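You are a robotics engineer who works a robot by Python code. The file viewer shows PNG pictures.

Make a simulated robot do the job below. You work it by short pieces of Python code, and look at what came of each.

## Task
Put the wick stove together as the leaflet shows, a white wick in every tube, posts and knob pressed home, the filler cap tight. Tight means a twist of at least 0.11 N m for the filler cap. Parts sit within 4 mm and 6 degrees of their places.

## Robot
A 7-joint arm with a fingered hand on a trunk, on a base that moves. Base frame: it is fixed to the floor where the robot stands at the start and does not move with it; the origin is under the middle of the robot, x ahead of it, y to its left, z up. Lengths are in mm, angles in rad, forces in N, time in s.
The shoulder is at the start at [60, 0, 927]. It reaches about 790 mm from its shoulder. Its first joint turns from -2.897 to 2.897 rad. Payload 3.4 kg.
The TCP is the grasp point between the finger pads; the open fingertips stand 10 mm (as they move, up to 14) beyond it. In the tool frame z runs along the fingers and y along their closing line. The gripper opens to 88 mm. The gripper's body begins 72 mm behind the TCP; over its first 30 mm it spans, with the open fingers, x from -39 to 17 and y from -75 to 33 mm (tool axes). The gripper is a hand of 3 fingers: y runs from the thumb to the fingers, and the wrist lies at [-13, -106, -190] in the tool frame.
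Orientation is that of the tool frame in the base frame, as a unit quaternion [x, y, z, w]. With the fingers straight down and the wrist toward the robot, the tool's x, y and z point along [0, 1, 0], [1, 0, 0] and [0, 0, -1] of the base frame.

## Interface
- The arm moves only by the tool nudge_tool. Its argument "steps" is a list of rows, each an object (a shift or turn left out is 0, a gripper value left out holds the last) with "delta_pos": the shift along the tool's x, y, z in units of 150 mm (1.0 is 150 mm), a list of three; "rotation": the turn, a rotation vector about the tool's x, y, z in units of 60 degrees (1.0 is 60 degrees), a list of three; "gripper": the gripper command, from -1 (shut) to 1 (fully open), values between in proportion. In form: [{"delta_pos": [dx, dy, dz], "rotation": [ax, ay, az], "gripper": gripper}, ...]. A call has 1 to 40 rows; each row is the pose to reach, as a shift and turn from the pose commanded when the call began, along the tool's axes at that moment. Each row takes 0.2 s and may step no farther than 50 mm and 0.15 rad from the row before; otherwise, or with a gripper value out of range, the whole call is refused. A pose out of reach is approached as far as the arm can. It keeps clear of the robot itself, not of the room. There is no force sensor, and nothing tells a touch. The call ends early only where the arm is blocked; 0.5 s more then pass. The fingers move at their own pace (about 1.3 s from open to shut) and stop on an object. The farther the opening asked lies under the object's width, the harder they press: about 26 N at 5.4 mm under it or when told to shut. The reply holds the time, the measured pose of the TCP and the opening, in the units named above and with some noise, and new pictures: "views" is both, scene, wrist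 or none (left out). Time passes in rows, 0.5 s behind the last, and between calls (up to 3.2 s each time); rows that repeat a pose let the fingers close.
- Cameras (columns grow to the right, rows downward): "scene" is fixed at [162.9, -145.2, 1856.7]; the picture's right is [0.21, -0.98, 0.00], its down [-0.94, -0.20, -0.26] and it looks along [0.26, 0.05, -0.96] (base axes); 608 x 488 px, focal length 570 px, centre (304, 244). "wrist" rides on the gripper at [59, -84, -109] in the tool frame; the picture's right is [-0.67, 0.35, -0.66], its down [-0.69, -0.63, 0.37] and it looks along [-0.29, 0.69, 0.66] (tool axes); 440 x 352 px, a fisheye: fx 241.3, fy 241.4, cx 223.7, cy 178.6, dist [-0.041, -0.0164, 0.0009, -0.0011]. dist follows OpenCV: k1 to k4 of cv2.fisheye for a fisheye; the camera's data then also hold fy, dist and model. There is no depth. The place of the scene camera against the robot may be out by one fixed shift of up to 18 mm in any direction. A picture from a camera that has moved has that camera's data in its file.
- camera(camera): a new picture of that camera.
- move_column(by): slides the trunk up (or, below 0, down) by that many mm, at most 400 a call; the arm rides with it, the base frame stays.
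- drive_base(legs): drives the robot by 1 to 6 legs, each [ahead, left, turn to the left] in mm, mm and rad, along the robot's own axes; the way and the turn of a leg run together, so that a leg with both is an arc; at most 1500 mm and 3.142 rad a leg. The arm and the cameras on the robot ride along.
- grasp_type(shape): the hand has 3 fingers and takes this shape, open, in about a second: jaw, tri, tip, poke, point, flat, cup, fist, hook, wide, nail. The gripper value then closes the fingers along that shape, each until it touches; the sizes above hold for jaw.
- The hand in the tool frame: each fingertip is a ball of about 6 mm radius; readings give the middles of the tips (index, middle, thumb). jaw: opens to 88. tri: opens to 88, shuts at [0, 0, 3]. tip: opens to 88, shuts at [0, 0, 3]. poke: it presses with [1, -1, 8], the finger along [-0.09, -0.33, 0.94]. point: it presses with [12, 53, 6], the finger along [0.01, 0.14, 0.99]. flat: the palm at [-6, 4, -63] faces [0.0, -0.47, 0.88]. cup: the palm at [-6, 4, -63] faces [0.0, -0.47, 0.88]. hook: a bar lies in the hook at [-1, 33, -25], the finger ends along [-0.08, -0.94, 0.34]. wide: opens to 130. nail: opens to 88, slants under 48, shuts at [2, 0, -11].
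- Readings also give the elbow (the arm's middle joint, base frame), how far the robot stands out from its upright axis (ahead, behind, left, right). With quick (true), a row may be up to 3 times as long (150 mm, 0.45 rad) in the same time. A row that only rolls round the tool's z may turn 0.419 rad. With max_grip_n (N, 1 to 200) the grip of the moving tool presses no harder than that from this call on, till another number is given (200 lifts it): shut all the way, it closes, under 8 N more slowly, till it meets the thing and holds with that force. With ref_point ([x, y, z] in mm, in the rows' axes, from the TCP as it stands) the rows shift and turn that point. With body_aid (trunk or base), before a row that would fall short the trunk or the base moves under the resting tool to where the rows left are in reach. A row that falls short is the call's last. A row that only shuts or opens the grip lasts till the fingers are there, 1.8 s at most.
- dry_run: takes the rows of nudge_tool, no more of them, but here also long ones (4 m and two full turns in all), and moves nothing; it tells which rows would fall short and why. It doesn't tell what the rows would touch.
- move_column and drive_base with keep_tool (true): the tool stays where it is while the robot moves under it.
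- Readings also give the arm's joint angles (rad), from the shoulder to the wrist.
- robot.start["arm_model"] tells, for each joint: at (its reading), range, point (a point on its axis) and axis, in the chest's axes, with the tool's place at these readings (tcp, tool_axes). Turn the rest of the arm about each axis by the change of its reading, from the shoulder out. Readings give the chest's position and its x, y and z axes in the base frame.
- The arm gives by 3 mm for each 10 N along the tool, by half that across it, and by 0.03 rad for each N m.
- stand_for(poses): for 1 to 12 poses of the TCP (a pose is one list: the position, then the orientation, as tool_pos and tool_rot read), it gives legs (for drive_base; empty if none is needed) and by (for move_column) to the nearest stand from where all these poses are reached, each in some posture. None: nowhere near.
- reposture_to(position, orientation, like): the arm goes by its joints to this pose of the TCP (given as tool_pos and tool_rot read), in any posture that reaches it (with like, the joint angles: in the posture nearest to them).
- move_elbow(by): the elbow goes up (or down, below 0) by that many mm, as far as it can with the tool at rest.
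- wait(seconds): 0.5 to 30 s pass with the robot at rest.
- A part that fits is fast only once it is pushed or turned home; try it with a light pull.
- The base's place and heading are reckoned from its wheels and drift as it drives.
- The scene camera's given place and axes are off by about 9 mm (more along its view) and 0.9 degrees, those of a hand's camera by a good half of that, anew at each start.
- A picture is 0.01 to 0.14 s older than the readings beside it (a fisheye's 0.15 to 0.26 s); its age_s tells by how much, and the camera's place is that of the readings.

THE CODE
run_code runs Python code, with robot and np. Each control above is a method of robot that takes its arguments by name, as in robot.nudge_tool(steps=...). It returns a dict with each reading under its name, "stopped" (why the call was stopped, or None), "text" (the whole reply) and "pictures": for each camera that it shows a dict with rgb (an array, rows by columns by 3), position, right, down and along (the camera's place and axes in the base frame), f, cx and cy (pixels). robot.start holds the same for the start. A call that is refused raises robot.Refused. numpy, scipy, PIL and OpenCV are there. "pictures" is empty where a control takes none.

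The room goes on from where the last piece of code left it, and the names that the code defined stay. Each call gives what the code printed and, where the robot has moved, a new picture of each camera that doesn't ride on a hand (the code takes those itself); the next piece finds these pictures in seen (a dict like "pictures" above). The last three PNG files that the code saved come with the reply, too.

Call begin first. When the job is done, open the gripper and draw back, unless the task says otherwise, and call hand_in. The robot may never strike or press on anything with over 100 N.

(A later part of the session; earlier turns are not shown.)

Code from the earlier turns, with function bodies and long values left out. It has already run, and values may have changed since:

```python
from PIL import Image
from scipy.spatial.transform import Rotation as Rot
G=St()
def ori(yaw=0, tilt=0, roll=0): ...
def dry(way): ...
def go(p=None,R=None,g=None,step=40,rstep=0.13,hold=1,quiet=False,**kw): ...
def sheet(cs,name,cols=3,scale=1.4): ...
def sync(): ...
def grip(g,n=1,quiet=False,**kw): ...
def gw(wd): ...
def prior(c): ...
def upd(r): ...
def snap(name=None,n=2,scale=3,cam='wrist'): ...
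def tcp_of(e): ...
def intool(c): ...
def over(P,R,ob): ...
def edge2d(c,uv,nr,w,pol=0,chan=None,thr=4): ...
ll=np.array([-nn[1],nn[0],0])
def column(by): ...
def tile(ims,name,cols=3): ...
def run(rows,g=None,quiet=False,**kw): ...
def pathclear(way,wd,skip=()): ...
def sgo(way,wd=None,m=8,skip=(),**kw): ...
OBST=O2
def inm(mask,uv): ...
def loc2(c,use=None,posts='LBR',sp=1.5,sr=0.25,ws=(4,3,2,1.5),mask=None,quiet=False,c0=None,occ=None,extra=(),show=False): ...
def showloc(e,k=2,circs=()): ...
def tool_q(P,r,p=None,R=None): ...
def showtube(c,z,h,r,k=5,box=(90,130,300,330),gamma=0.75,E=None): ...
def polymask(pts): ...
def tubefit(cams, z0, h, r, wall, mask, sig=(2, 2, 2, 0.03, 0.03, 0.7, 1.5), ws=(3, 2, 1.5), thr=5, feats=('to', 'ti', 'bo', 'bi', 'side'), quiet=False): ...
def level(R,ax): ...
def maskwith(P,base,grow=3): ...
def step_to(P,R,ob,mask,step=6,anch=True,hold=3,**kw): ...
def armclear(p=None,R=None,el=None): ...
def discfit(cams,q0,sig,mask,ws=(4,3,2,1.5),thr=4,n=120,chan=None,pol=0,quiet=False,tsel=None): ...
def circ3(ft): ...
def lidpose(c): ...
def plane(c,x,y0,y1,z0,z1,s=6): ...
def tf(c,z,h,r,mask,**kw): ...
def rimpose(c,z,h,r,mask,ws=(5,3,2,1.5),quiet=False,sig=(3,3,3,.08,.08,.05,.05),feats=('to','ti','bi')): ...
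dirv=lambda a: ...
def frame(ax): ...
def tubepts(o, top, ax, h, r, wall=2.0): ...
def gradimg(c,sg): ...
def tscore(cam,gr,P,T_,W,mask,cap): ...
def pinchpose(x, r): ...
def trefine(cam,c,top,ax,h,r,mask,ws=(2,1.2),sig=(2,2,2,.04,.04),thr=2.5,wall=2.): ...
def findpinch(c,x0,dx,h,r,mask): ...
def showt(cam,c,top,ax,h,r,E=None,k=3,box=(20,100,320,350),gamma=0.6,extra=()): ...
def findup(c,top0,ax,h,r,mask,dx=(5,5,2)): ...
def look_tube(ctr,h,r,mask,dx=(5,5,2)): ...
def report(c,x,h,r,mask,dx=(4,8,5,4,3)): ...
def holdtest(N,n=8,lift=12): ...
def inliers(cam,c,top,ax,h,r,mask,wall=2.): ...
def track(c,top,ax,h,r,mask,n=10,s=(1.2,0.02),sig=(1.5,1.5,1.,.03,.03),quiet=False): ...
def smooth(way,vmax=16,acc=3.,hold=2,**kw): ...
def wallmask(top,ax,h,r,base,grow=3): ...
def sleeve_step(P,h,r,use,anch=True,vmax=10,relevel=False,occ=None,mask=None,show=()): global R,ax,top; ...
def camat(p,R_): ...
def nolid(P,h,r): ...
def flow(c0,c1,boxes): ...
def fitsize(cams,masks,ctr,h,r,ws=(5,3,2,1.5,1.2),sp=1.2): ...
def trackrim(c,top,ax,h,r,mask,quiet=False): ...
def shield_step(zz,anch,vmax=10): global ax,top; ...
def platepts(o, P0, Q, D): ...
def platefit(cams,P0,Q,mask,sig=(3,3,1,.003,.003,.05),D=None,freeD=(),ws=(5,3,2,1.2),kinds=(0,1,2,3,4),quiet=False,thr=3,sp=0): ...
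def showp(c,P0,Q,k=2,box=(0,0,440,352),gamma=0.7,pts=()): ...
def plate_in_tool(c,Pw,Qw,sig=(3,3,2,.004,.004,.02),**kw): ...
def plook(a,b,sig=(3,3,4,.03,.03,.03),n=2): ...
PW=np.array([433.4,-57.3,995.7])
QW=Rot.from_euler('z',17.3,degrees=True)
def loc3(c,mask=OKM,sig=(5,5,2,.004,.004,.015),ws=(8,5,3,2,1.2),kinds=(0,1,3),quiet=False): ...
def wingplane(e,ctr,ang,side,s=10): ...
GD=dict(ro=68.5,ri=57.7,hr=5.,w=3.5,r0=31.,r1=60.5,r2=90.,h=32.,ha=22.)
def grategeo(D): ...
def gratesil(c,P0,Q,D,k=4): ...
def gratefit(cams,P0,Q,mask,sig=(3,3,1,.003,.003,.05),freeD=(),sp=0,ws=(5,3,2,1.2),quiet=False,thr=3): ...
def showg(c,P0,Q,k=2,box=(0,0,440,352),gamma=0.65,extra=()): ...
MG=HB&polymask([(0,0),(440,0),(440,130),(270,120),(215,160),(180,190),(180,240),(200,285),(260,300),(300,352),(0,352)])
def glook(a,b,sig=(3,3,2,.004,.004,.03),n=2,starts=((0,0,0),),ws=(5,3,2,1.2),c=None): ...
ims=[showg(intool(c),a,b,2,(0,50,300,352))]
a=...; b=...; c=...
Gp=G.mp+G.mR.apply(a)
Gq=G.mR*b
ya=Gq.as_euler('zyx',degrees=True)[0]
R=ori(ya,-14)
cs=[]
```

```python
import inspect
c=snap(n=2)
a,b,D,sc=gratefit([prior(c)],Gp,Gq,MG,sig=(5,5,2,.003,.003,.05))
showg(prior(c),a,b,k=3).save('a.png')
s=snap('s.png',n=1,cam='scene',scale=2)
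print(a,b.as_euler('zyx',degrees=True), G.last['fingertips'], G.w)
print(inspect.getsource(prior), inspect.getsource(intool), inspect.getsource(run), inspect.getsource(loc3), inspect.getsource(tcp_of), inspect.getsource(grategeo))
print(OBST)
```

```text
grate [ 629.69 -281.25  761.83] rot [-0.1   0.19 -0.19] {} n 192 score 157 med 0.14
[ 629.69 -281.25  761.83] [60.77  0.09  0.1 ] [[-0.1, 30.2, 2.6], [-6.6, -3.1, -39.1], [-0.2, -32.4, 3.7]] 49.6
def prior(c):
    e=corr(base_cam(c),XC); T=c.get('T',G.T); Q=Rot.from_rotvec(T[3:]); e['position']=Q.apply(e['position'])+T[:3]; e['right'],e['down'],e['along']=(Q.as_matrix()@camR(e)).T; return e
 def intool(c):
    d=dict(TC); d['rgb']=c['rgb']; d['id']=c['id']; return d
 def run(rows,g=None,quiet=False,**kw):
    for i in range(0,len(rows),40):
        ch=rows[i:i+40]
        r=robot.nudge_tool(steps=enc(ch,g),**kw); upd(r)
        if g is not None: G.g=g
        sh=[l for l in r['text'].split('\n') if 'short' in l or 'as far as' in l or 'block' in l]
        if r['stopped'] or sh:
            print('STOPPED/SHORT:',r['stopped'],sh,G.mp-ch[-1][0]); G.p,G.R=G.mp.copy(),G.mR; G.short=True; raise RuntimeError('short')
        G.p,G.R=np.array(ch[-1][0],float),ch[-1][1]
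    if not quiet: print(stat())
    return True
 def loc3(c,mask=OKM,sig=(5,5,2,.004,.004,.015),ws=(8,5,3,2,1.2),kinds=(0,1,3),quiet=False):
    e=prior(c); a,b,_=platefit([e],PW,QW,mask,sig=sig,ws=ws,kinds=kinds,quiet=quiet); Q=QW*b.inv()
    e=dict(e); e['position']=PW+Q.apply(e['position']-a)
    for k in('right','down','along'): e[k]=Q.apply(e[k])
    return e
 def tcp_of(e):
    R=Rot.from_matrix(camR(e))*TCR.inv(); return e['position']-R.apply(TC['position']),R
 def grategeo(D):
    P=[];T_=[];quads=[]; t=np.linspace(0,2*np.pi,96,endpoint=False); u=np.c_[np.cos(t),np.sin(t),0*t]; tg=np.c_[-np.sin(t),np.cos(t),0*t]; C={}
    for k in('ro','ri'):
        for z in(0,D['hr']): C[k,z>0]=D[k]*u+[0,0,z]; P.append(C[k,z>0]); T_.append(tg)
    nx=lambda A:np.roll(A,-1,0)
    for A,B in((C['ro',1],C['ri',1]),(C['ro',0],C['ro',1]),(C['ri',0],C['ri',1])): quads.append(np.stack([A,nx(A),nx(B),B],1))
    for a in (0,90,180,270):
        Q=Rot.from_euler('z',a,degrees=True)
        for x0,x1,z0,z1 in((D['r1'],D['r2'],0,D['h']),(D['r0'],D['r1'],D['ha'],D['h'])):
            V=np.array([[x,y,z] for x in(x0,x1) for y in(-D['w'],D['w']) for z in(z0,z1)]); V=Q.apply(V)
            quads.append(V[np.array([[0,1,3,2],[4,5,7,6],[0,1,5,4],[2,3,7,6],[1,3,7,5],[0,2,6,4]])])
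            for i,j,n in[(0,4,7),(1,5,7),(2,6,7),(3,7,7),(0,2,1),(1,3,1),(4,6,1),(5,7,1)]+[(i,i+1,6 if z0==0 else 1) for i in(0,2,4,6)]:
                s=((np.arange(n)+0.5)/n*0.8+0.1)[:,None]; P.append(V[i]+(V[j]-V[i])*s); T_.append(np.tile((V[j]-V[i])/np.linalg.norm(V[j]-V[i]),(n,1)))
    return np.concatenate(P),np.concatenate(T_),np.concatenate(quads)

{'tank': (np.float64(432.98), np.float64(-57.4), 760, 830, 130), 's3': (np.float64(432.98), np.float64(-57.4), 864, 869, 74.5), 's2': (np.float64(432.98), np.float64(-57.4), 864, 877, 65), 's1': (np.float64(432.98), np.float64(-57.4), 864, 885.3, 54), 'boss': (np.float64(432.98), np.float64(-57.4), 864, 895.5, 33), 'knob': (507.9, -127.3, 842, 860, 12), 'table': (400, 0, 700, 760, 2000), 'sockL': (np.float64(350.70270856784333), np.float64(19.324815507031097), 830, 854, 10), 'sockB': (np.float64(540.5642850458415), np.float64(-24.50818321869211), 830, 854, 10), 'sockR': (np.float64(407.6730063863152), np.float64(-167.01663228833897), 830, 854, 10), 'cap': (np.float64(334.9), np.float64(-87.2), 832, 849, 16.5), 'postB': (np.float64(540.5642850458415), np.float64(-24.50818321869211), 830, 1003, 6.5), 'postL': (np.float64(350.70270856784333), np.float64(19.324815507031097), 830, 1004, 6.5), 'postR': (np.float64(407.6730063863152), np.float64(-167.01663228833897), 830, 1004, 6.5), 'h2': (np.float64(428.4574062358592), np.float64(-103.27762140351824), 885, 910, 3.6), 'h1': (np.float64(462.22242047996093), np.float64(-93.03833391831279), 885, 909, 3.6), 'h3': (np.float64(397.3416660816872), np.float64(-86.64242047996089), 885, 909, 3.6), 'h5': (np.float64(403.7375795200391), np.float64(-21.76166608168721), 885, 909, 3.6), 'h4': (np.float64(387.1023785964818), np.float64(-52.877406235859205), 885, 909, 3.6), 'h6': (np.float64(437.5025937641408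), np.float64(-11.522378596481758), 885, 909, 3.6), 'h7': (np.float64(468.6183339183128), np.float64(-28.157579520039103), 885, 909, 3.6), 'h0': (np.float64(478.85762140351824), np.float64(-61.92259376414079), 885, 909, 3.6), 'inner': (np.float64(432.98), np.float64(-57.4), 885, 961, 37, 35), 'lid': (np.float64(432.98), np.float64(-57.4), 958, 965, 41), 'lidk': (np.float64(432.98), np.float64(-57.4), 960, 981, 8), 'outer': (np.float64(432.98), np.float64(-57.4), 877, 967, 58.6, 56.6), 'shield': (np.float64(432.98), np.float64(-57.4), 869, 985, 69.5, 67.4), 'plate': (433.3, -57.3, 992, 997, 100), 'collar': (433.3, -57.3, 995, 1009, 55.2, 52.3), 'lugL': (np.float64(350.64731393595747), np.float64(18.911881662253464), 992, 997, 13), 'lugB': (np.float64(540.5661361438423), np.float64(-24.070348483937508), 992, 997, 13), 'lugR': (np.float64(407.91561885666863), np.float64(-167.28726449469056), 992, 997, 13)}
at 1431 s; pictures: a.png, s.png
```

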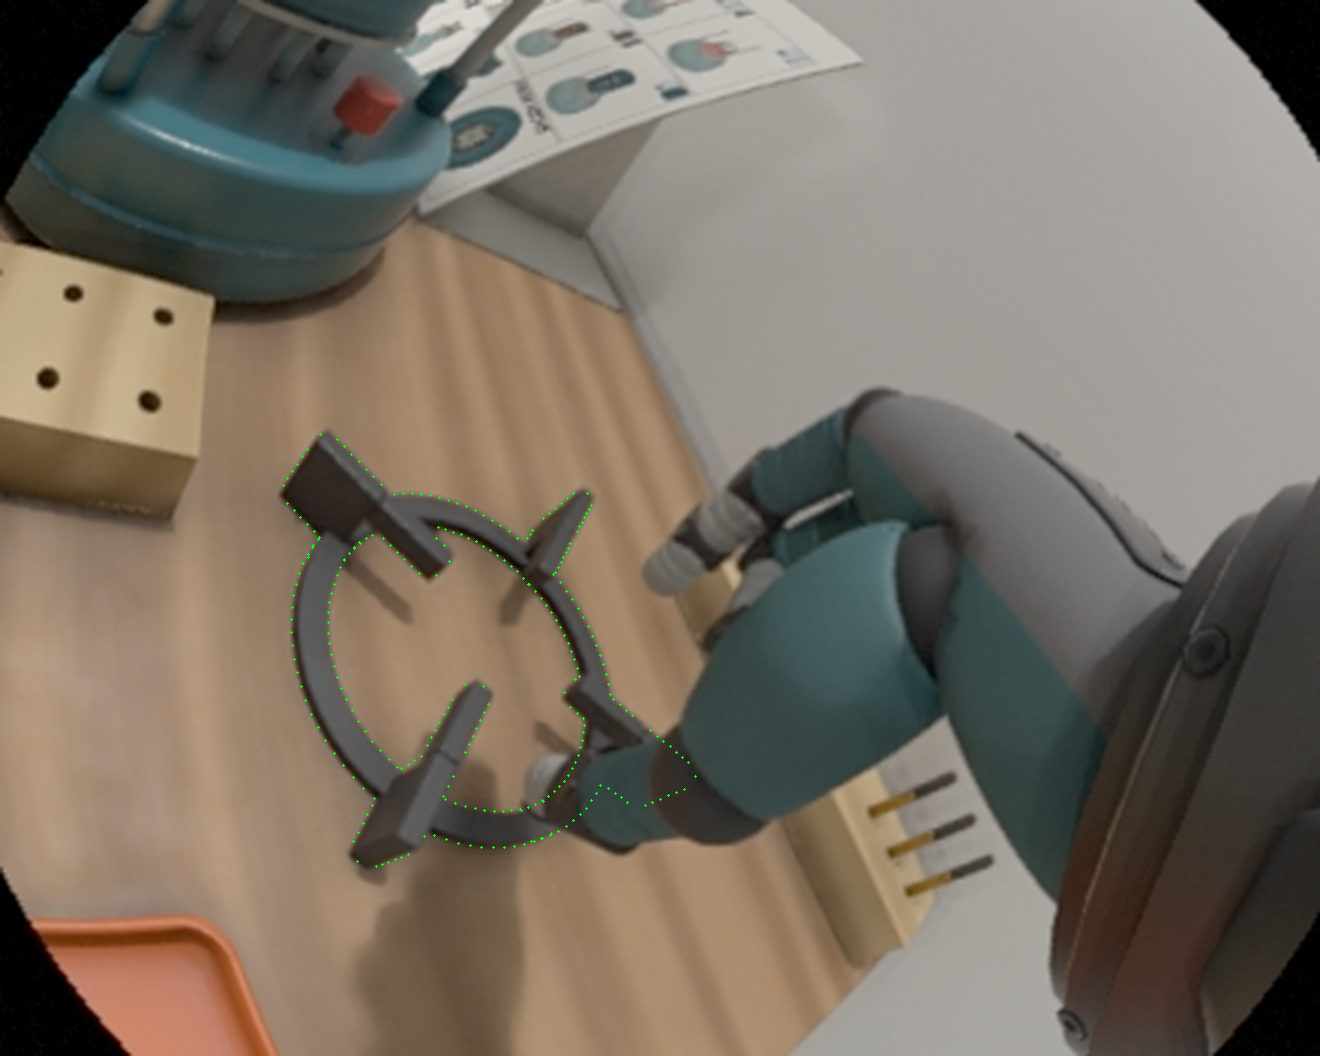

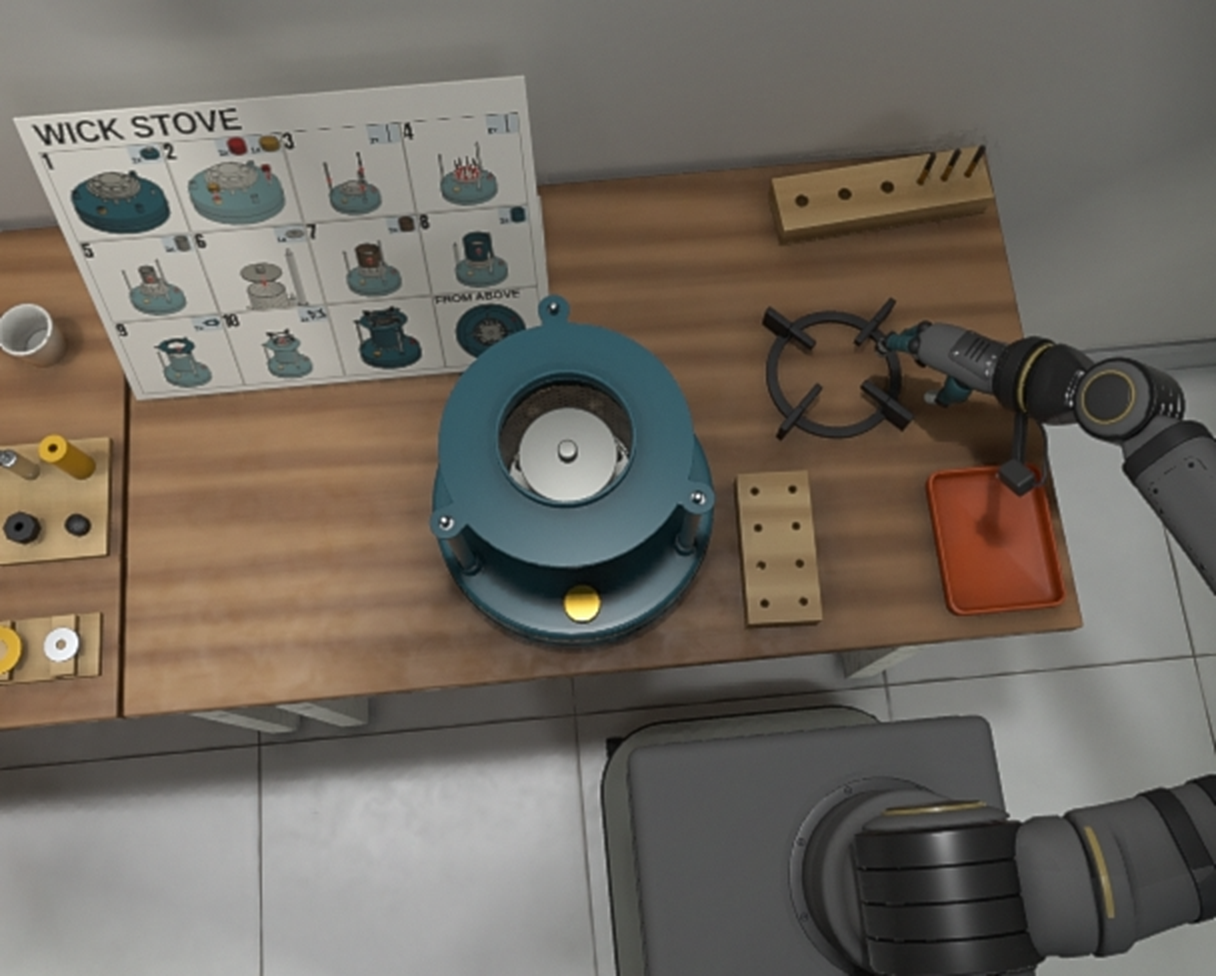

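```python
Gp,Gq=a.copy(),b
ya=b.as_euler('zyx',degrees=True)[0]
def pinchpose(Gp,ya,tilt=-12,zi=25.5):
    R=ori(ya,tilt); zm=zi-36*np.sin(np.radians(-tilt))
    return Gp-dirv(ya)*60.7+[0,0,zm]-R.apply([0,-0.5,3]),R
p,R=pinchpose(Gp,ya)
print(p, dry([(p+[0,0,35],R),(p,R)]).split('\n')[0])
grip(gw(76),2,max_grip_n=200)
go(p+[0,0,35],R,step=20,hold=3)
ga,gb=G.R.inv().apply(Gp-G.p),G.R.inv()*Gq
c,ga,gb=glook(ga,gb,sig=(4,4,3,.005,.005,.04))
showg(intool(c),ga,gb,k=3).save('a.png')
```

```text
[ 599.99 -334.34  782.88] every row is in reach
w 75.9 tips [[0.2, 43.3, 3.6], [-6.6, -3.1, -39.1], [-0.8, -44.3, 2.2]] err [0.08 0.04 1.29]
t=1433.0 pos=[596.1, -337.5, 816.7] err=[-0.24 -0.41 -0.04] rerr=[ 0.08 -0.15  0.08] w=75.9 q=[1.513, 1.484, 1.203, 1.815, -0.799, 0.529, -1.033] stop=None
1433.0 score 108 in tool [-0.46 47.54 68.07] sag,roll [-0.34 12.  ] yaw 60.7 world [ 630.   -281.63  761.19] [[0.2, 43.3, 3.6], [-6.6, -3.1, -39.1], [-0.8, -44.3, 2.2]]
at 1433 s; pictures: scene, a.png
```

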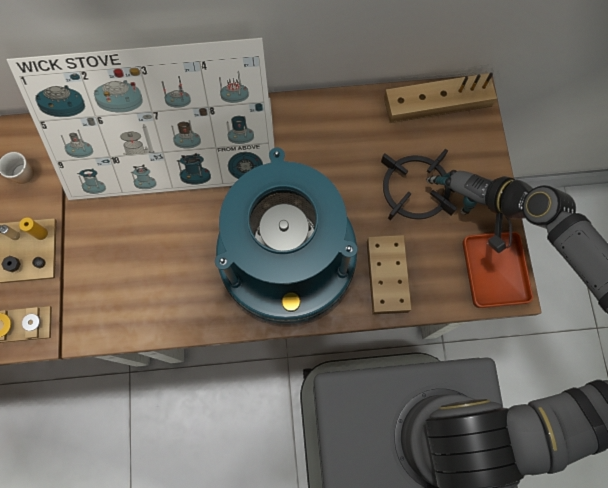

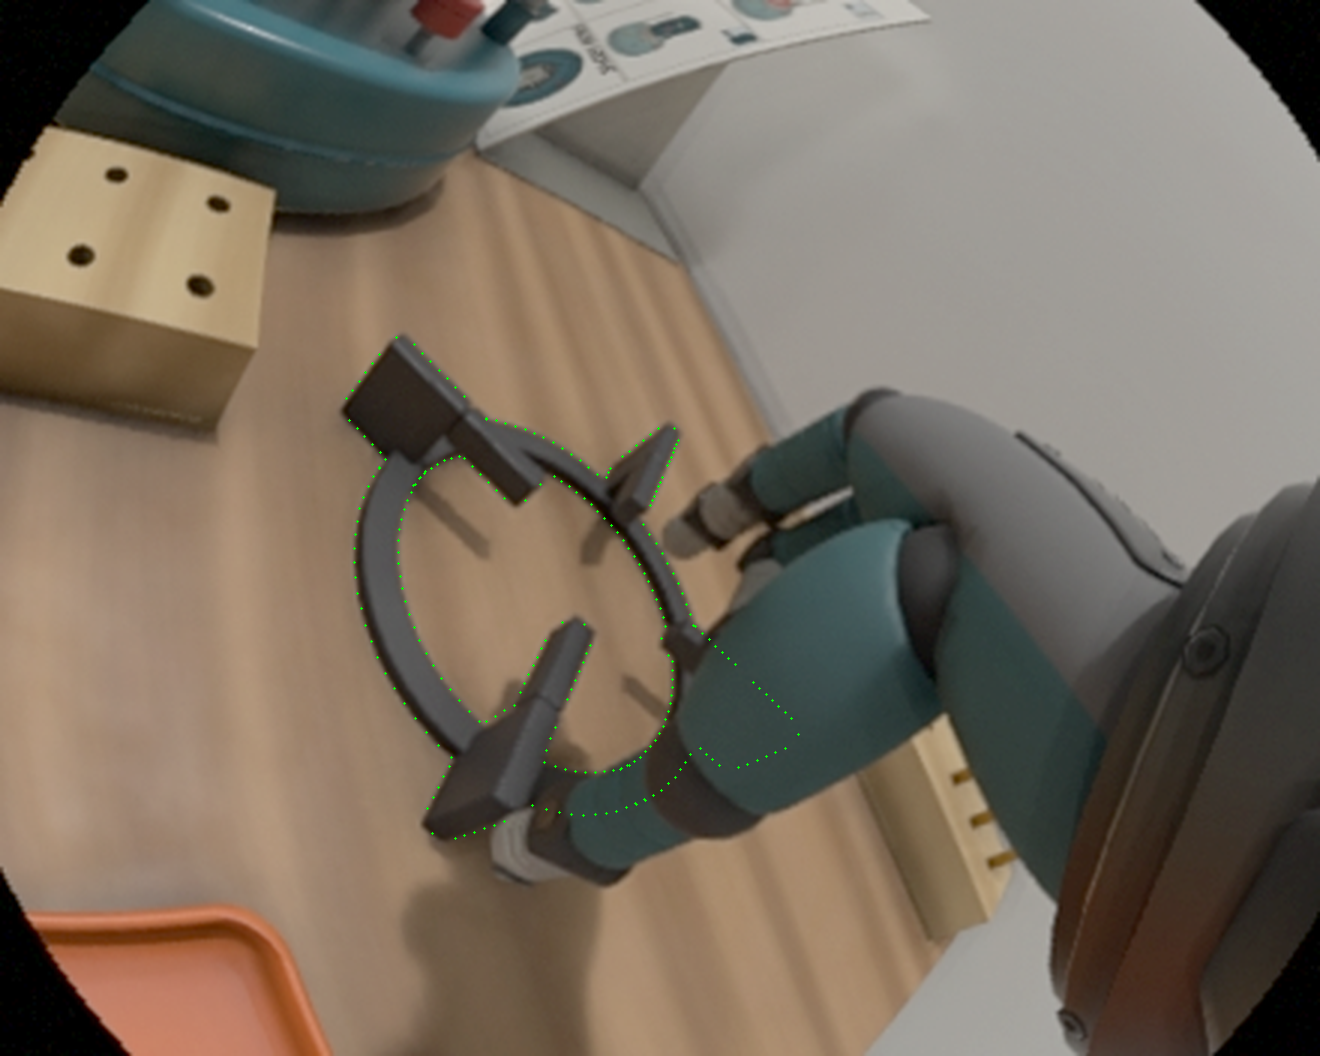

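```python
Gp=G.p+G.R.apply(ga); ya=60.7
p,R=pinchpose(Gp,ya)
print(p)
go(p+[0,0,12],R,step=12,hold=1,quiet=True)
go(p,R,step=5,hold=3)
ga,gb=G.R.inv().apply(Gp-G.p),G.R.inv()*Gq
c,ga,gb=glook(ga,gb,sig=(3,3,3,.005,.005,.03))
showg(intool(c),ga,gb,k=3).save('a.png')
def tipsg(ga,gb,t=None):
    t=np.array(G.last['fingertips'] if t is None else t,float); return gb.inv().apply(t-ga).round(1)
print(tipsg(ga,gb))
```

```text
[ 600.23 -334.68  782.24]
t=1435.3 pos=[596.4, -337.0, 782.7] err=[-0.19  0.44  1.6 ] rerr=[ 0.21 -0.15 -0.21] w=75.9 q=[1.492, 1.573, 1.157, 1.765, -0.857, 0.504, -1.059] stop=None
1435.3 score 77 in tool [ 0.39 54.07 32.89] sag,roll [-0.31 11.87] yaw 61.0 world [ 629.12 -282.41  761.31] [[0.2, 43.3, 3.6], [-6.6, -3.1, -39.1], [-0.8, -44.3, 2.2]]
[[ -16.6    0.    26.4]
 [ -70.9   -6.3   58.6]
 [-102.6   -0.6    9.7]]
at 1435 s; pictures: scene, a.png
```

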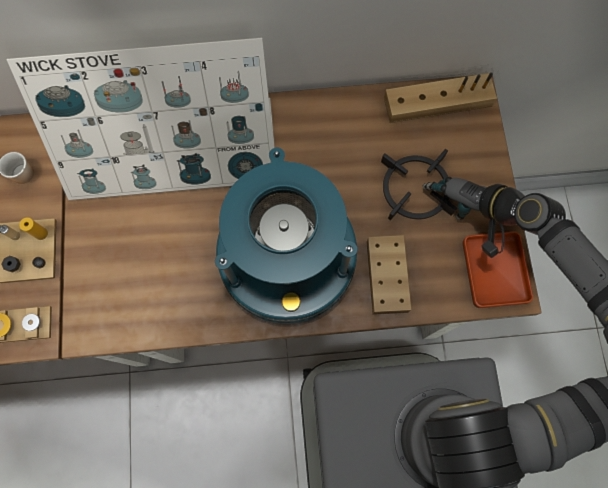

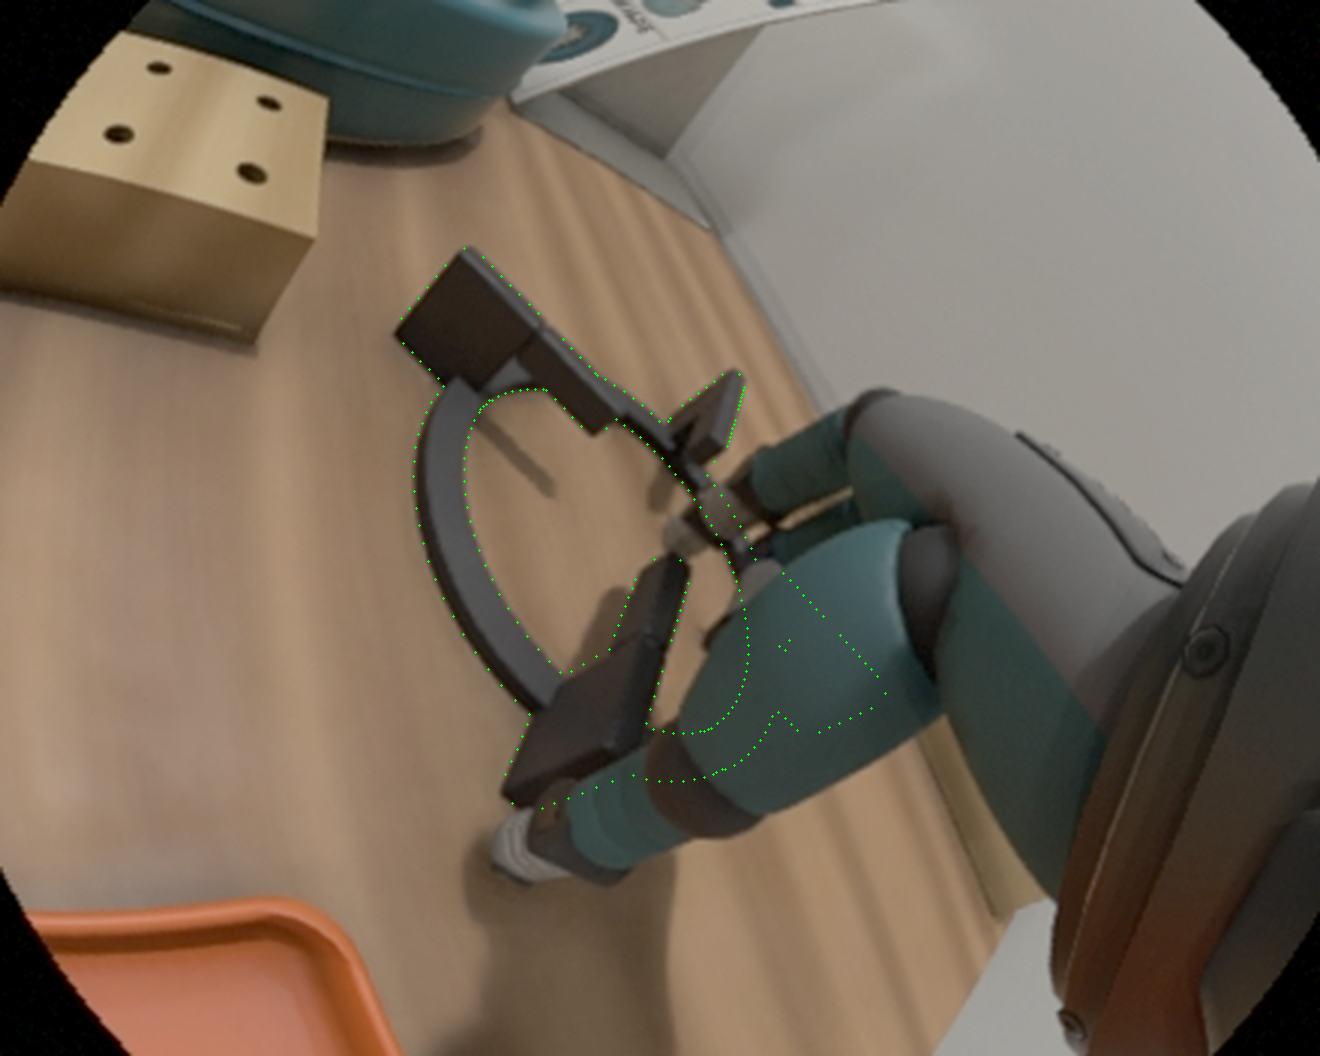

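```python
go(G.p-dirv(ya)*1.0+[0,0,-1.2],hold=2,quiet=True)
grip(gw(66),1,max_grip_n=13)
grip(-1,3,max_grip_n=13)
c,ga,gb=glook(ga,gb,sig=(3,3,3,.01,.01,.03))
print(tipsg(ga,gb))
showg(intool(c),ga,gb,k=3).save('a.png')
```

```text
w 65.5 tips [[-0.4, 35.5, 3.6], [-6.4, -3.4, -46.7], [0.1, -36.7, 3.1]] err [-0.09  0.11  1.4 ]
w 62.1 tips [[-0.2, 33.3, 3.7], [-6.9, -2.2, -48.8], [-0.1, -36.1, 2.9]] err [-0.09  0.11  1.6 ]
1438.7 score 80 in tool [ 1.07 55.29 31.92] sag,roll [-0.63 12.03] yaw 60.9 world [ 628.52 -282.08  761.31] [[-0.2, 33.3, 3.7], [-6.9, -2.2, -48.8], [-0.1, -36.1, 2.9]]
[[-27.4  -0.9  23. ]
 [-73.2  -6.9  66.9]
 [-95.5  -0.7   9.2]]
at 1439 s; pictures: scene, a.png
```

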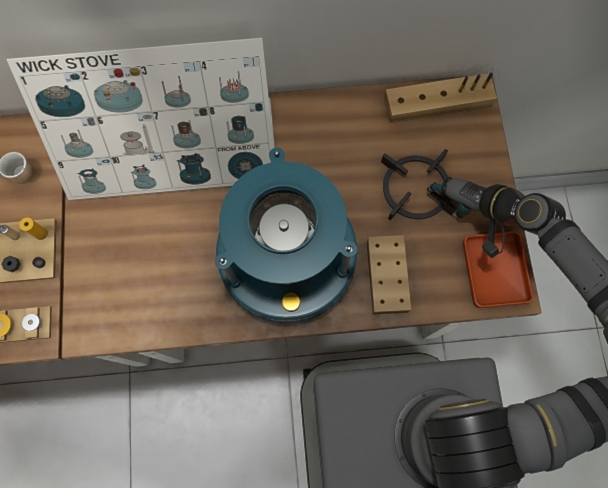

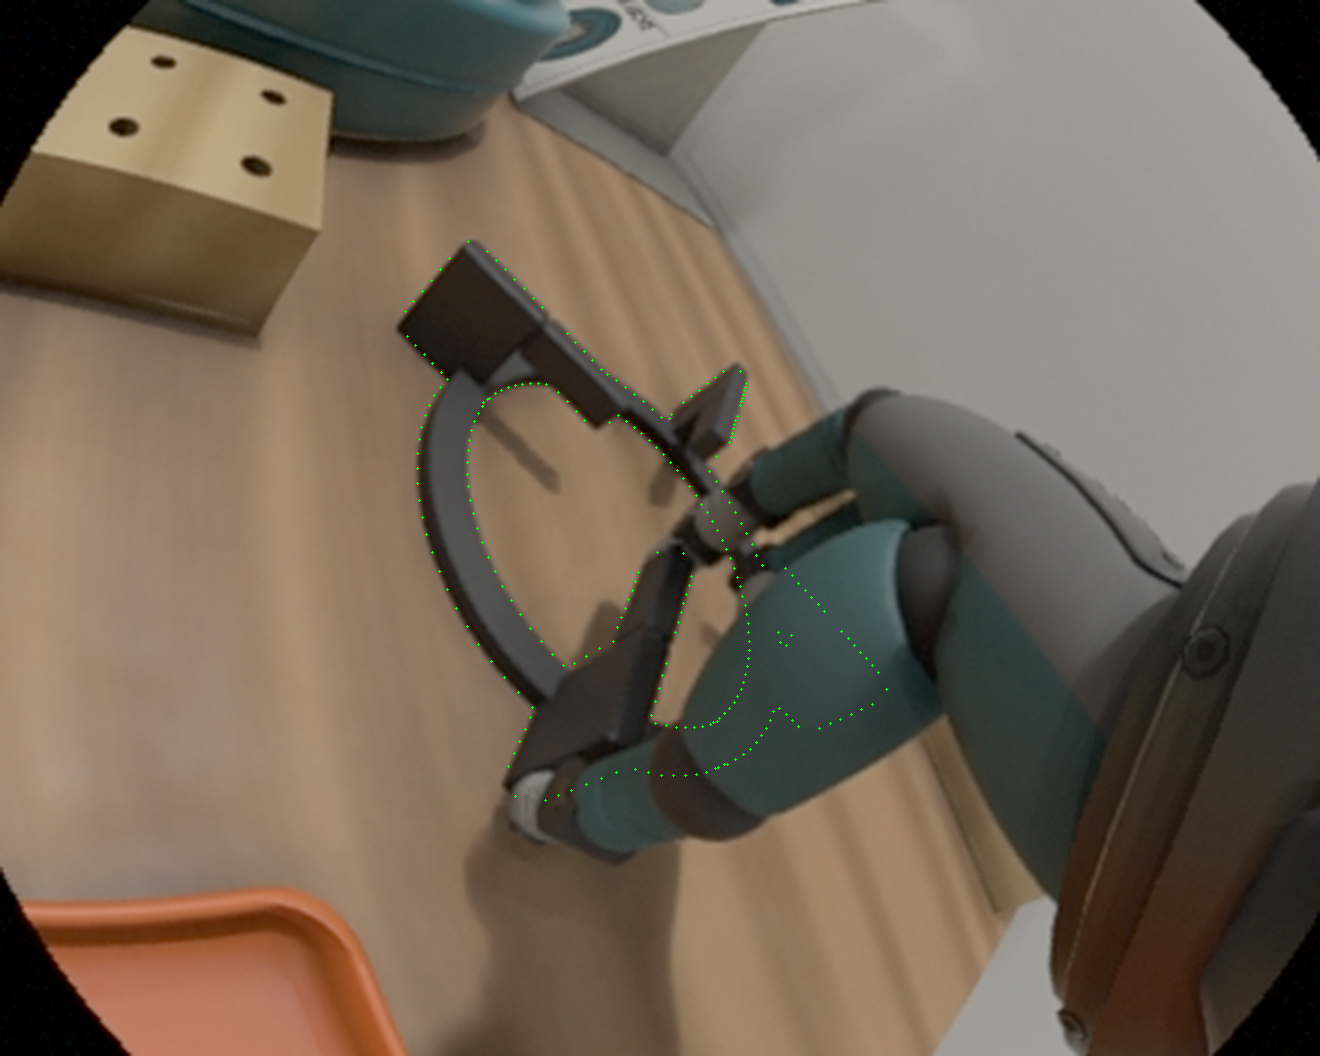

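```python
p0g=G.p.copy(); R0g=G.R
go(p0g+[0,0,5],step=2,hold=2,quiet=True)
c,ga,gb=glook(ga,gb,sig=(3,3,3,.03,.03,.03),starts=((0,0,0),(-3,0,0),(3,0,0)))
print(tipsg(ga,gb), G.mp-G.p)
im1=showg(intool(c),ga,gb,k=2)
go(p0g+[0,0,12],step=2.5,hold=2,quiet=True)
c,ga,gb=glook(ga,gb,sig=(3,3,3,.03,.03,.03),starts=((0,0,0),(-3,0,0),(3,0,0),(0,4,0),(0,-4,0)))
print(tipsg(ga,gb), G.mp-G.p)
showg(intool(c),ga,gb,k=3).save('a.png')
```

```text
1439.8 score 78 in tool [ 0.78 54.93 33.17] sag,roll [-0.28 12.46] yaw 61.0 world [ 628.73 -282.31  765.01] [[-0.2, 33.3, 3.7], [-6.9, -2.2, -48.8], [-0.5, -36.0, 2.7]]
[[-27.5  -0.7  24.1]
 [-73.6  -7.   67.6]
 [-95.4  -0.8  10. ]] [-1.27 -1.31  0.3 ]
1441.2 score 64 in tool [ 0.04 52.57 31.67] sag,roll [ 0.63 13.42] yaw 61.3 world [ 628.09 -284.95  772.99] [[-0.2, 33.3, 3.7], [-6.9, -2.2, -48.8], [-0.5, -36.0, 2.7]]
[[-25.3  -0.2  22.7]
 [-72.2  -6.9  65.3]
 [-92.9   0.4   7.4]] [ 0.43 -1.49  0.2 ]
at 1441 s; pictures: scene, a.png
```

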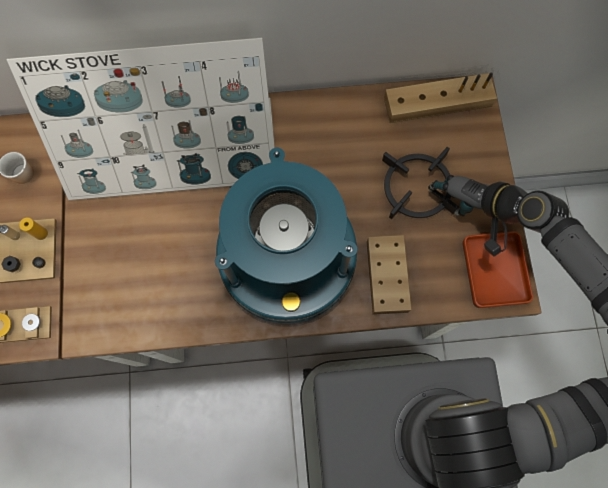

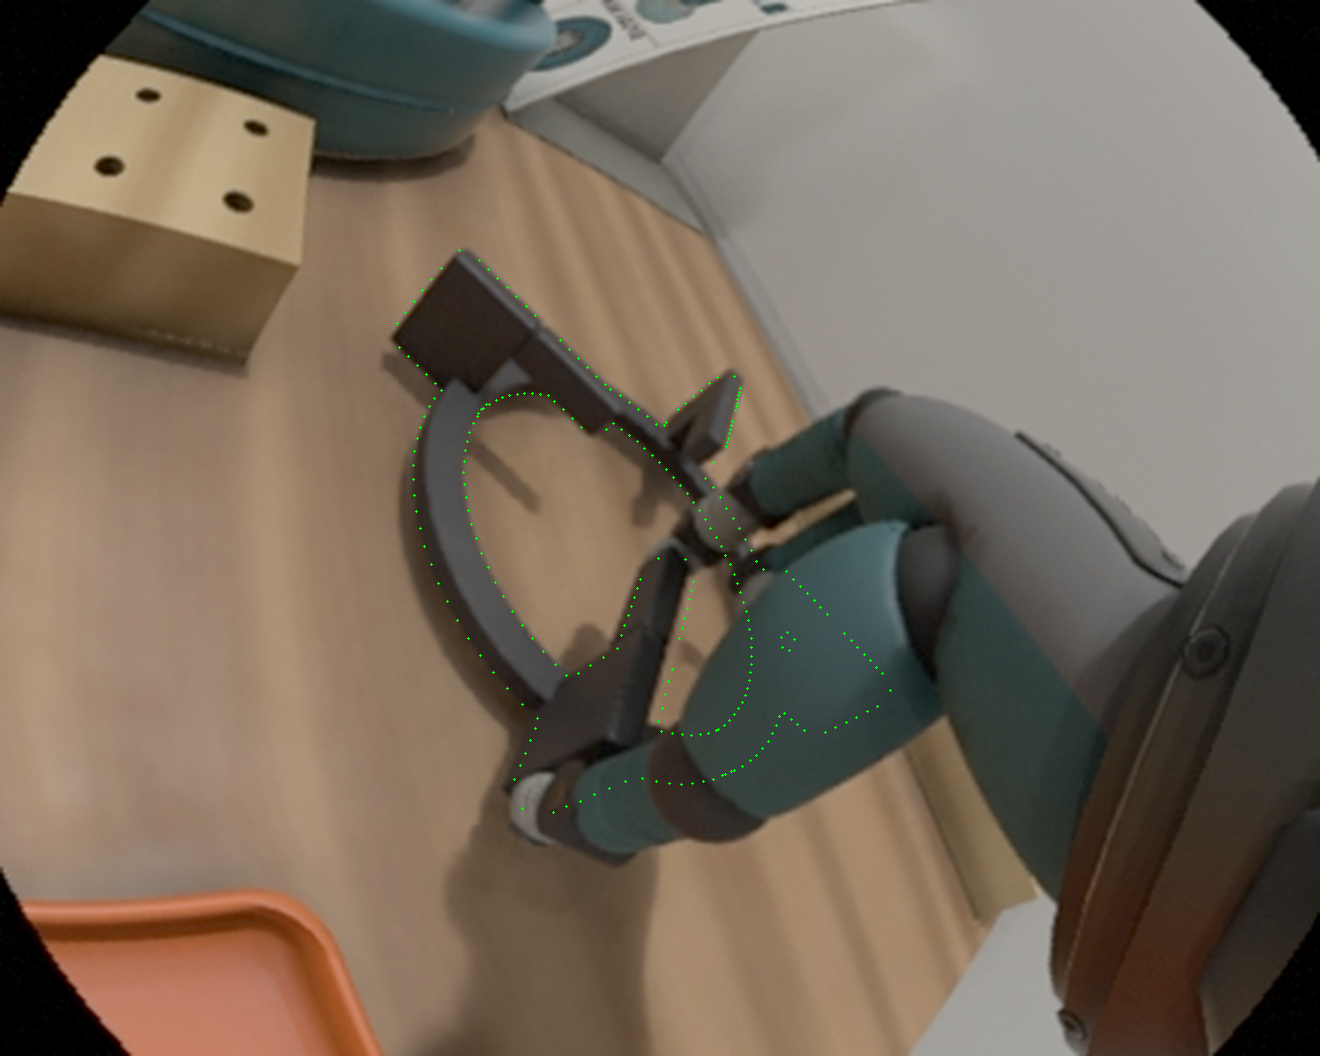

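```python
GA0=np.array([1.07,55.29,31.92]); GB0=R0g.inv()*Rot.from_euler('z',60.9,degrees=True)
def gheld(c,rolls=range(-12,13,3),pitches=(-4,-2,0,2),ws=(3,2,1.2),verbose=False):
    out=[]; PPc=np.array([0,0,3.])
    cand=[]
    for r_ in rolls:
        for t_ in pitches:
            Q=Rot.from_rotvec(np.radians([t_,r_,0])); a=PPc+Q.apply(GA0-PPc); b=Q*GB0
            e=intool(c); vis,uv,nr,_=gratesil(e,a,b,GD); ok,ed=edge2d(e,uv,nr,3,pol=1,thr=3); ok&=vis&inm(MG,uv)
            cand.append((np.exp(-(((uv[ok]-ed[ok])*nr[ok]).sum(1)/1.2)**2).sum(),r_,t_,a,b))
    cand.sort(key=lambda x:-x[0])
    for s,r_,t_,a,b in cand[:4]:
        out.append(gratefit([intool(c)],a,b,MG,sig=(1,1,1,.02,.03,.015),ws=ws,quiet=True)+(r_,t_))
    out.sort(key=lambda x:-x[3])
    if verbose: print([(round(o[3]),o[4],o[5]) for o in out])
    a,b=out[0][:2]; p_,R_=c['cmd']; n_=(R_*b).apply([0,0,1]); x_=R_.apply([1,0,0]); y_=np.cross([0,0,-1],x_)
    print(c['rd']['t'],'score',round(out[0][3]),'in tool',a,'side,fwd tilt',np.degrees([n_@x_,n_@y_]),'yaw',round((R_*b).as_euler('zyx',degrees=True)[0],1),'world',p_+R_.apply(a)); print(tipsg(a,b,c['rd']['fingertips'])[[0,2]].tolist(),c['rd']['fingertips'])
    return a,b
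ga,gb=gheld(c,verbose=True)
im1=showg(intool(c),ga,gb,k=3,box=(110,60,310,300))
upd(robot.wait(seconds=10))
c2=snap(n=2); ga,gb=gheld(c2,verbose=True)
im2=showg(intool(c2),ga,gb,k=3,box=(110,60,310,300))
im=Image.new('RGB',(1200,720)); im.paste(im1,(0,0)); im.paste(im2,(600,0)); im.save('a.png')
```

```text
[(64, 0, 2), (63, -3, 2), (62, -3, 0), (44, -6, 0)]
1441.2 score 64 in tool [ 0.43 54.5  33.62] side,fwd tilt [0.53 1.16] yaw 60.7 world [ 628.87 -282.76  771.49]
[[-27.5, -0.9, 24.3], [-95.2, -1.0, 9.5]] [[-0.2, 33.3, 3.7], [-6.9, -2.2, -48.8], [-0.5, -36.0, 2.7]]
[(66, -3, 2), (66, 0, 2), (64, -3, 0), (48, -6, 0)]
1451.2 score 66 in tool [ 0.54 54.09 33.37] side,fwd tilt [0.67 1.14] yaw 60.9 world [ 628.55 -283.1   771.64]
[[-27.0, -1.0, 24.2], [-94.7, -0.9, 9.4]] [[-0.2, 33.3, 3.7], [-6.6, -1.5, -49.5], [-0.5, -36.0, 2.7]]
at 1451 s; pictures: scene, a.png
```

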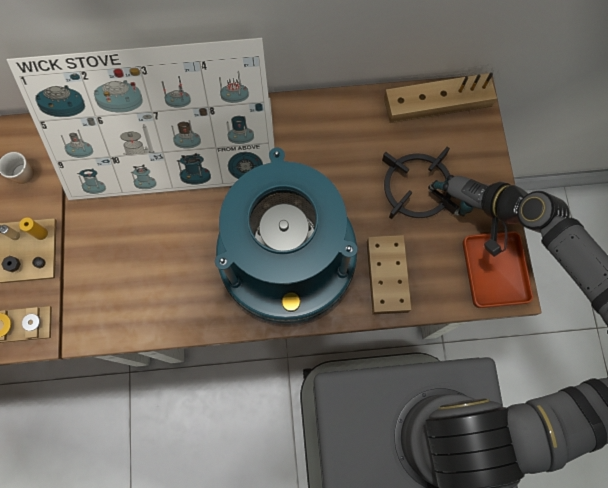

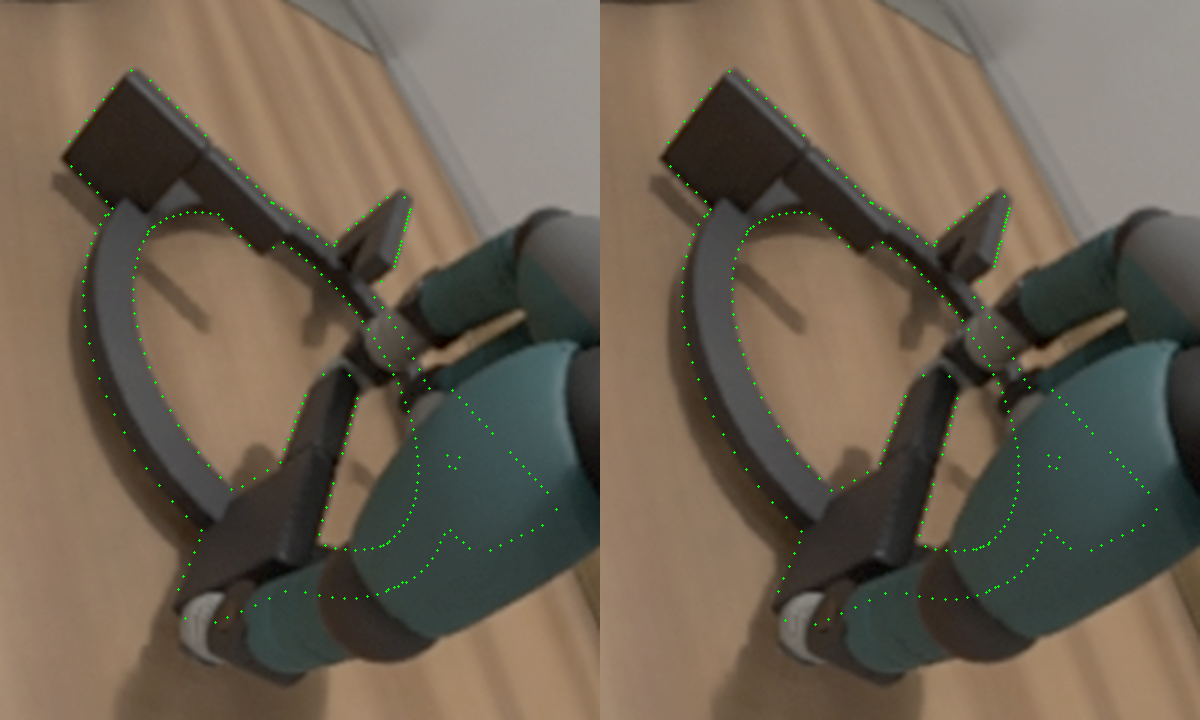

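```python
R1=ori(60.7,-13); Rt=ori(107.3,-13)
pup=np.r_[G.p[:2],1065.]
ph=over(PW+[0,0,45],Rt,ga); pt=over(PW,Rt,ga)
print(pup,ph,pt)
print(dry([(pup,R1),(ph,Rt),(pt,Rt)]))
print(G.last['elbow'],G.last.get('chest'), {k:v for k,v in G.last.items() if k not in ('text','pictures')})
print(pathclear([(pup,R1),(ph,Rt),(pt,Rt)],62,()))
```

```text
[ 599.74 -335.56 1065.  ] [ 451.82 -114.62 1061.05] [ 451.82 -114.62 1016.05]
every row is in reach
fingertips at the last pose, as now bent (base frame): [[441.0, -83.0, 1019.0], [461.0, -126.0, 1064.0], [460.0, -148.0, 1005.0]]
[273.0, -591.8, 1078.5] None {'stopped': None, 't': 1451.2, 'tool_pos': [596.5, -339.7, 792.2], 'tool_rot': [0.259, 0.96, 0.1, 0.028], 'width': 61.9, 'shape': 'tip', 'fingertips': [[-0.2, 33.3, 3.7], [-6.6, -1.5, -49.5], [-0.5, -36.0, 2.7]], 'joint angles': [1.501, 1.543, 1.171, 1.782, -0.846, 0.513, -1.045], 'elbow': [273.0, -591.8, 1078.5], 'trunk travel left (down, up)': [-560.0, 30.0], 'robot x, y, heading': [94.4, -374.0, 0.275], 'stands out': [521.0, 269.0, 276.0, 320.0], 'chest position': [98.9, -374.3, 1084.8], 'chest axes': [[0.9616, 0.2745, 0.0], [-0.2745, 0.9616, 0.0002], [0.0, -0.0002, 1.0]]}
(2.7, 'thumb', 'plate')
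at 1451 s; pictures: scene
```

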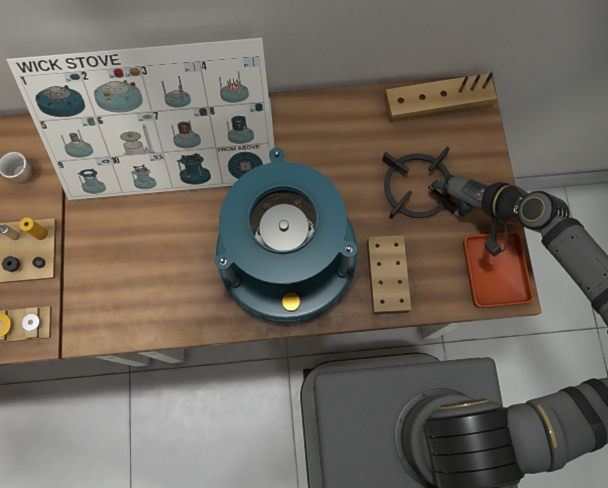

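```python
smooth([(np.r_[G.p[:2],900.],R1)],vmax=14,acc=2.0)
c=snap(n=2); ga,gb=gheld(c); print(G.last['joint angles'],armclear())
smooth([(pup,R1)],vmax=14,acc=2.0)
c=snap(n=2); ga,gb=gheld(c,verbose=True); print(G.last['joint angles'],armclear(),G.mp-G.p)
showg(intool(c),ga,gb,k=3).save('a.png')
```

```text
1455.1 score 79 in tool [ 0.52 54.19 33.45] side,fwd tilt [0.81 0.17] yaw 60.6 world [ 628.81 -282.7   879.6 ]
[[-27.1, -1.1, 24.2], [-94.8, -1.3, 9.4]] [[-0.2, 33.3, 3.7], [-6.6, -1.5, -49.5], [-0.5, -36.0, 2.7]]
[1.581, 1.346, 1.365, 1.883, -0.719, 0.621, -0.939] ([(253.3, 'table'), (274.9, 'lugR')], array([ 264., -598., 1138.]))
[(79, 0, 2), (78, -3, 2), (77, -3, 0), (75, -6, 0)]
1459.8 score 79 in tool [ 0.38 54.31 33.7 ] side,fwd tilt [1.02 0.08] yaw 60.7 world [ 629.02 -282.61 1044.38]
[[-27.3, -1.0, 24.5], [-95.0, -1.1, 9.7]] [[-0.2, 33.3, 3.7], [-6.6, -1.5, -49.5], [-0.5, -36.0, 2.7]]
[1.63, 1.126, 1.696, 1.77, -0.536, 0.902, -0.791] ([(341.6, 'lugR'), (343.2, 'postR')], array([ 248., -582., 1203.])) [-0.98 -0.9  -0.16]
at 1460 s; pictures: scene, a.png
```

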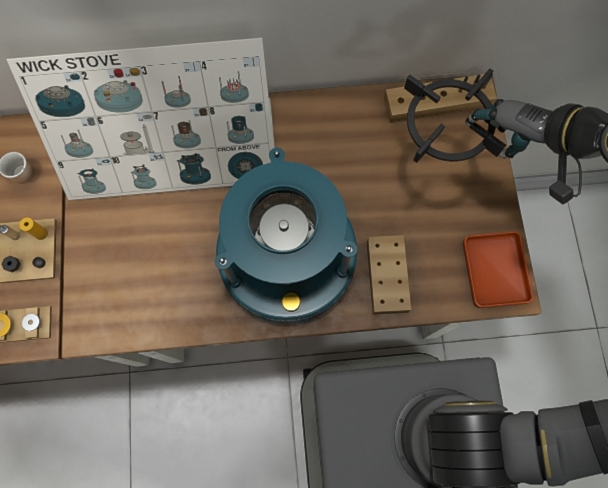

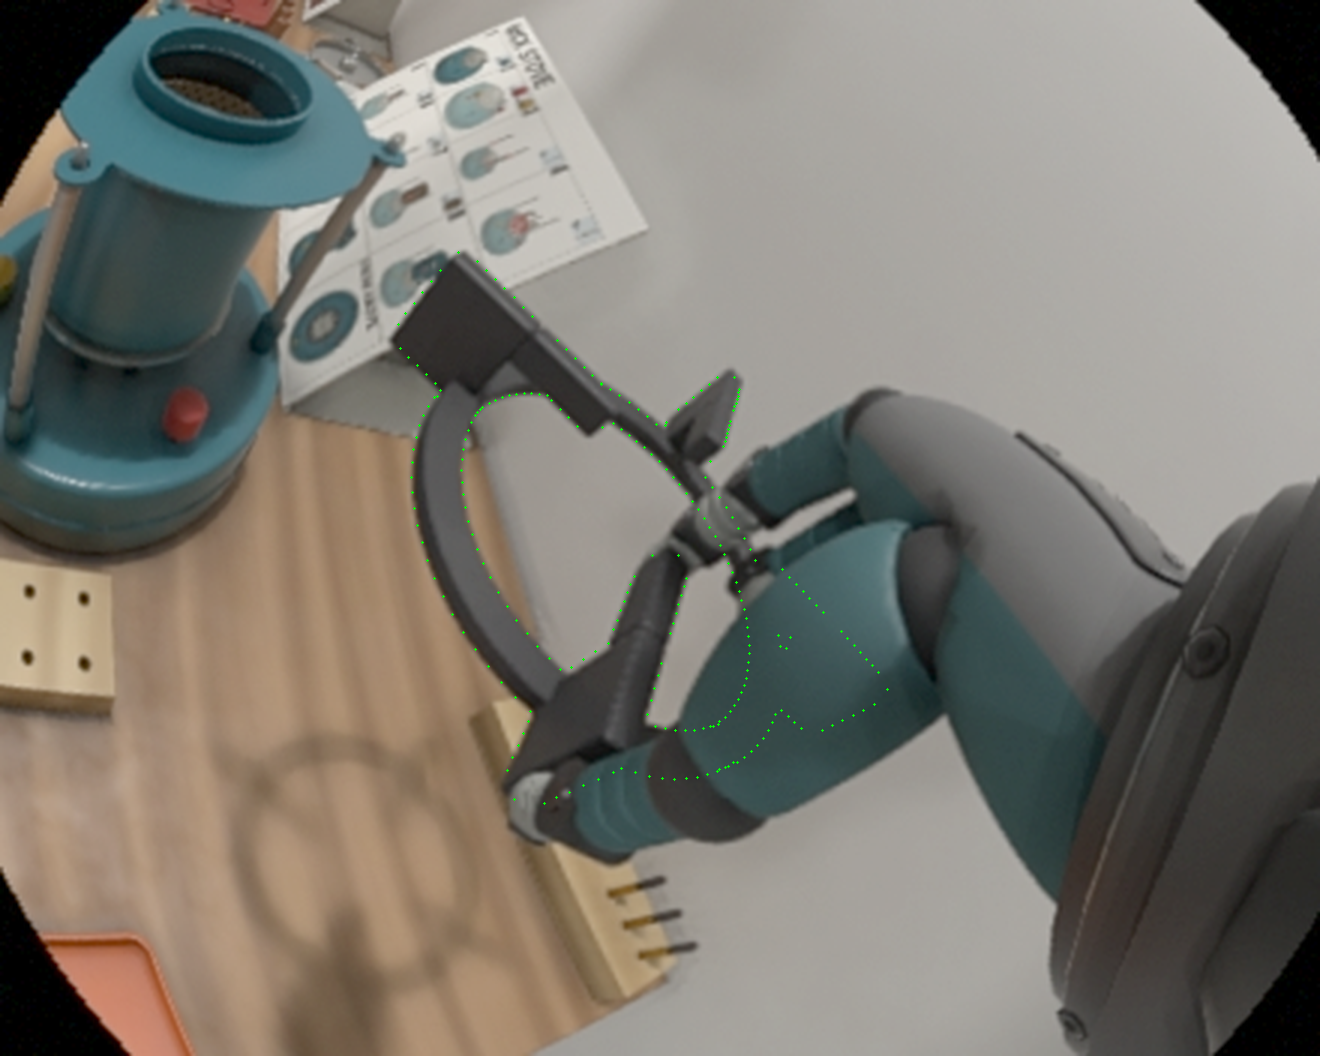

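```python
ph=over(PW+[0,0,47],Rt,ga)
pm=0.45*G.p+0.55*ph; Rm=ori(60.7+0.55*46.6,-13)
smooth([(pm,Rm)],vmax=13,acc=1.8)
c=snap(n=2); ga,gb=gheld(c); print(G.last['joint angles'],armclear(),G.mp-G.p)
e=loc3(c); p_,R_=tcp_of(e); print('tcp by plate - cmd',p_-G.p,np.degrees((R_*G.R.inv()).as_rotvec()))
showp(e,PW,QW,k=3).save('a.png')
```

```text
1464.5 score 54 in tool [-0.69 55.01 33.46] side,fwd tilt [ 2.78 -0.33] yaw 86.4 world [ 522.95 -153.26 1043.85]
[[-27.7, -0.6, 24.3], [-96.1, -0.2, 9.1]] [[-0.2, 33.3, 3.7], [-6.6, -1.5, -49.5], [-0.6, -36.8, 3.5]]
[1.452, 1.176, 1.782, 1.925, -0.497, 0.972, -0.873] ([(263.0, 'postR'), (263.3, 'lugR')], array([ 286., -566., 1196.])) [-1.08  0.78  0.27]
plate [433.34 -55.82 996.09] rot [-0.36 -0.18 -0.33] {} n [91, 48, 0, 57, 0] med 0.21
tcp by plate - cmd [ 0.05 -1.1  -0.87] [0.44 0.16 0.14]
at 1465 s; pictures: scene, a.png
```

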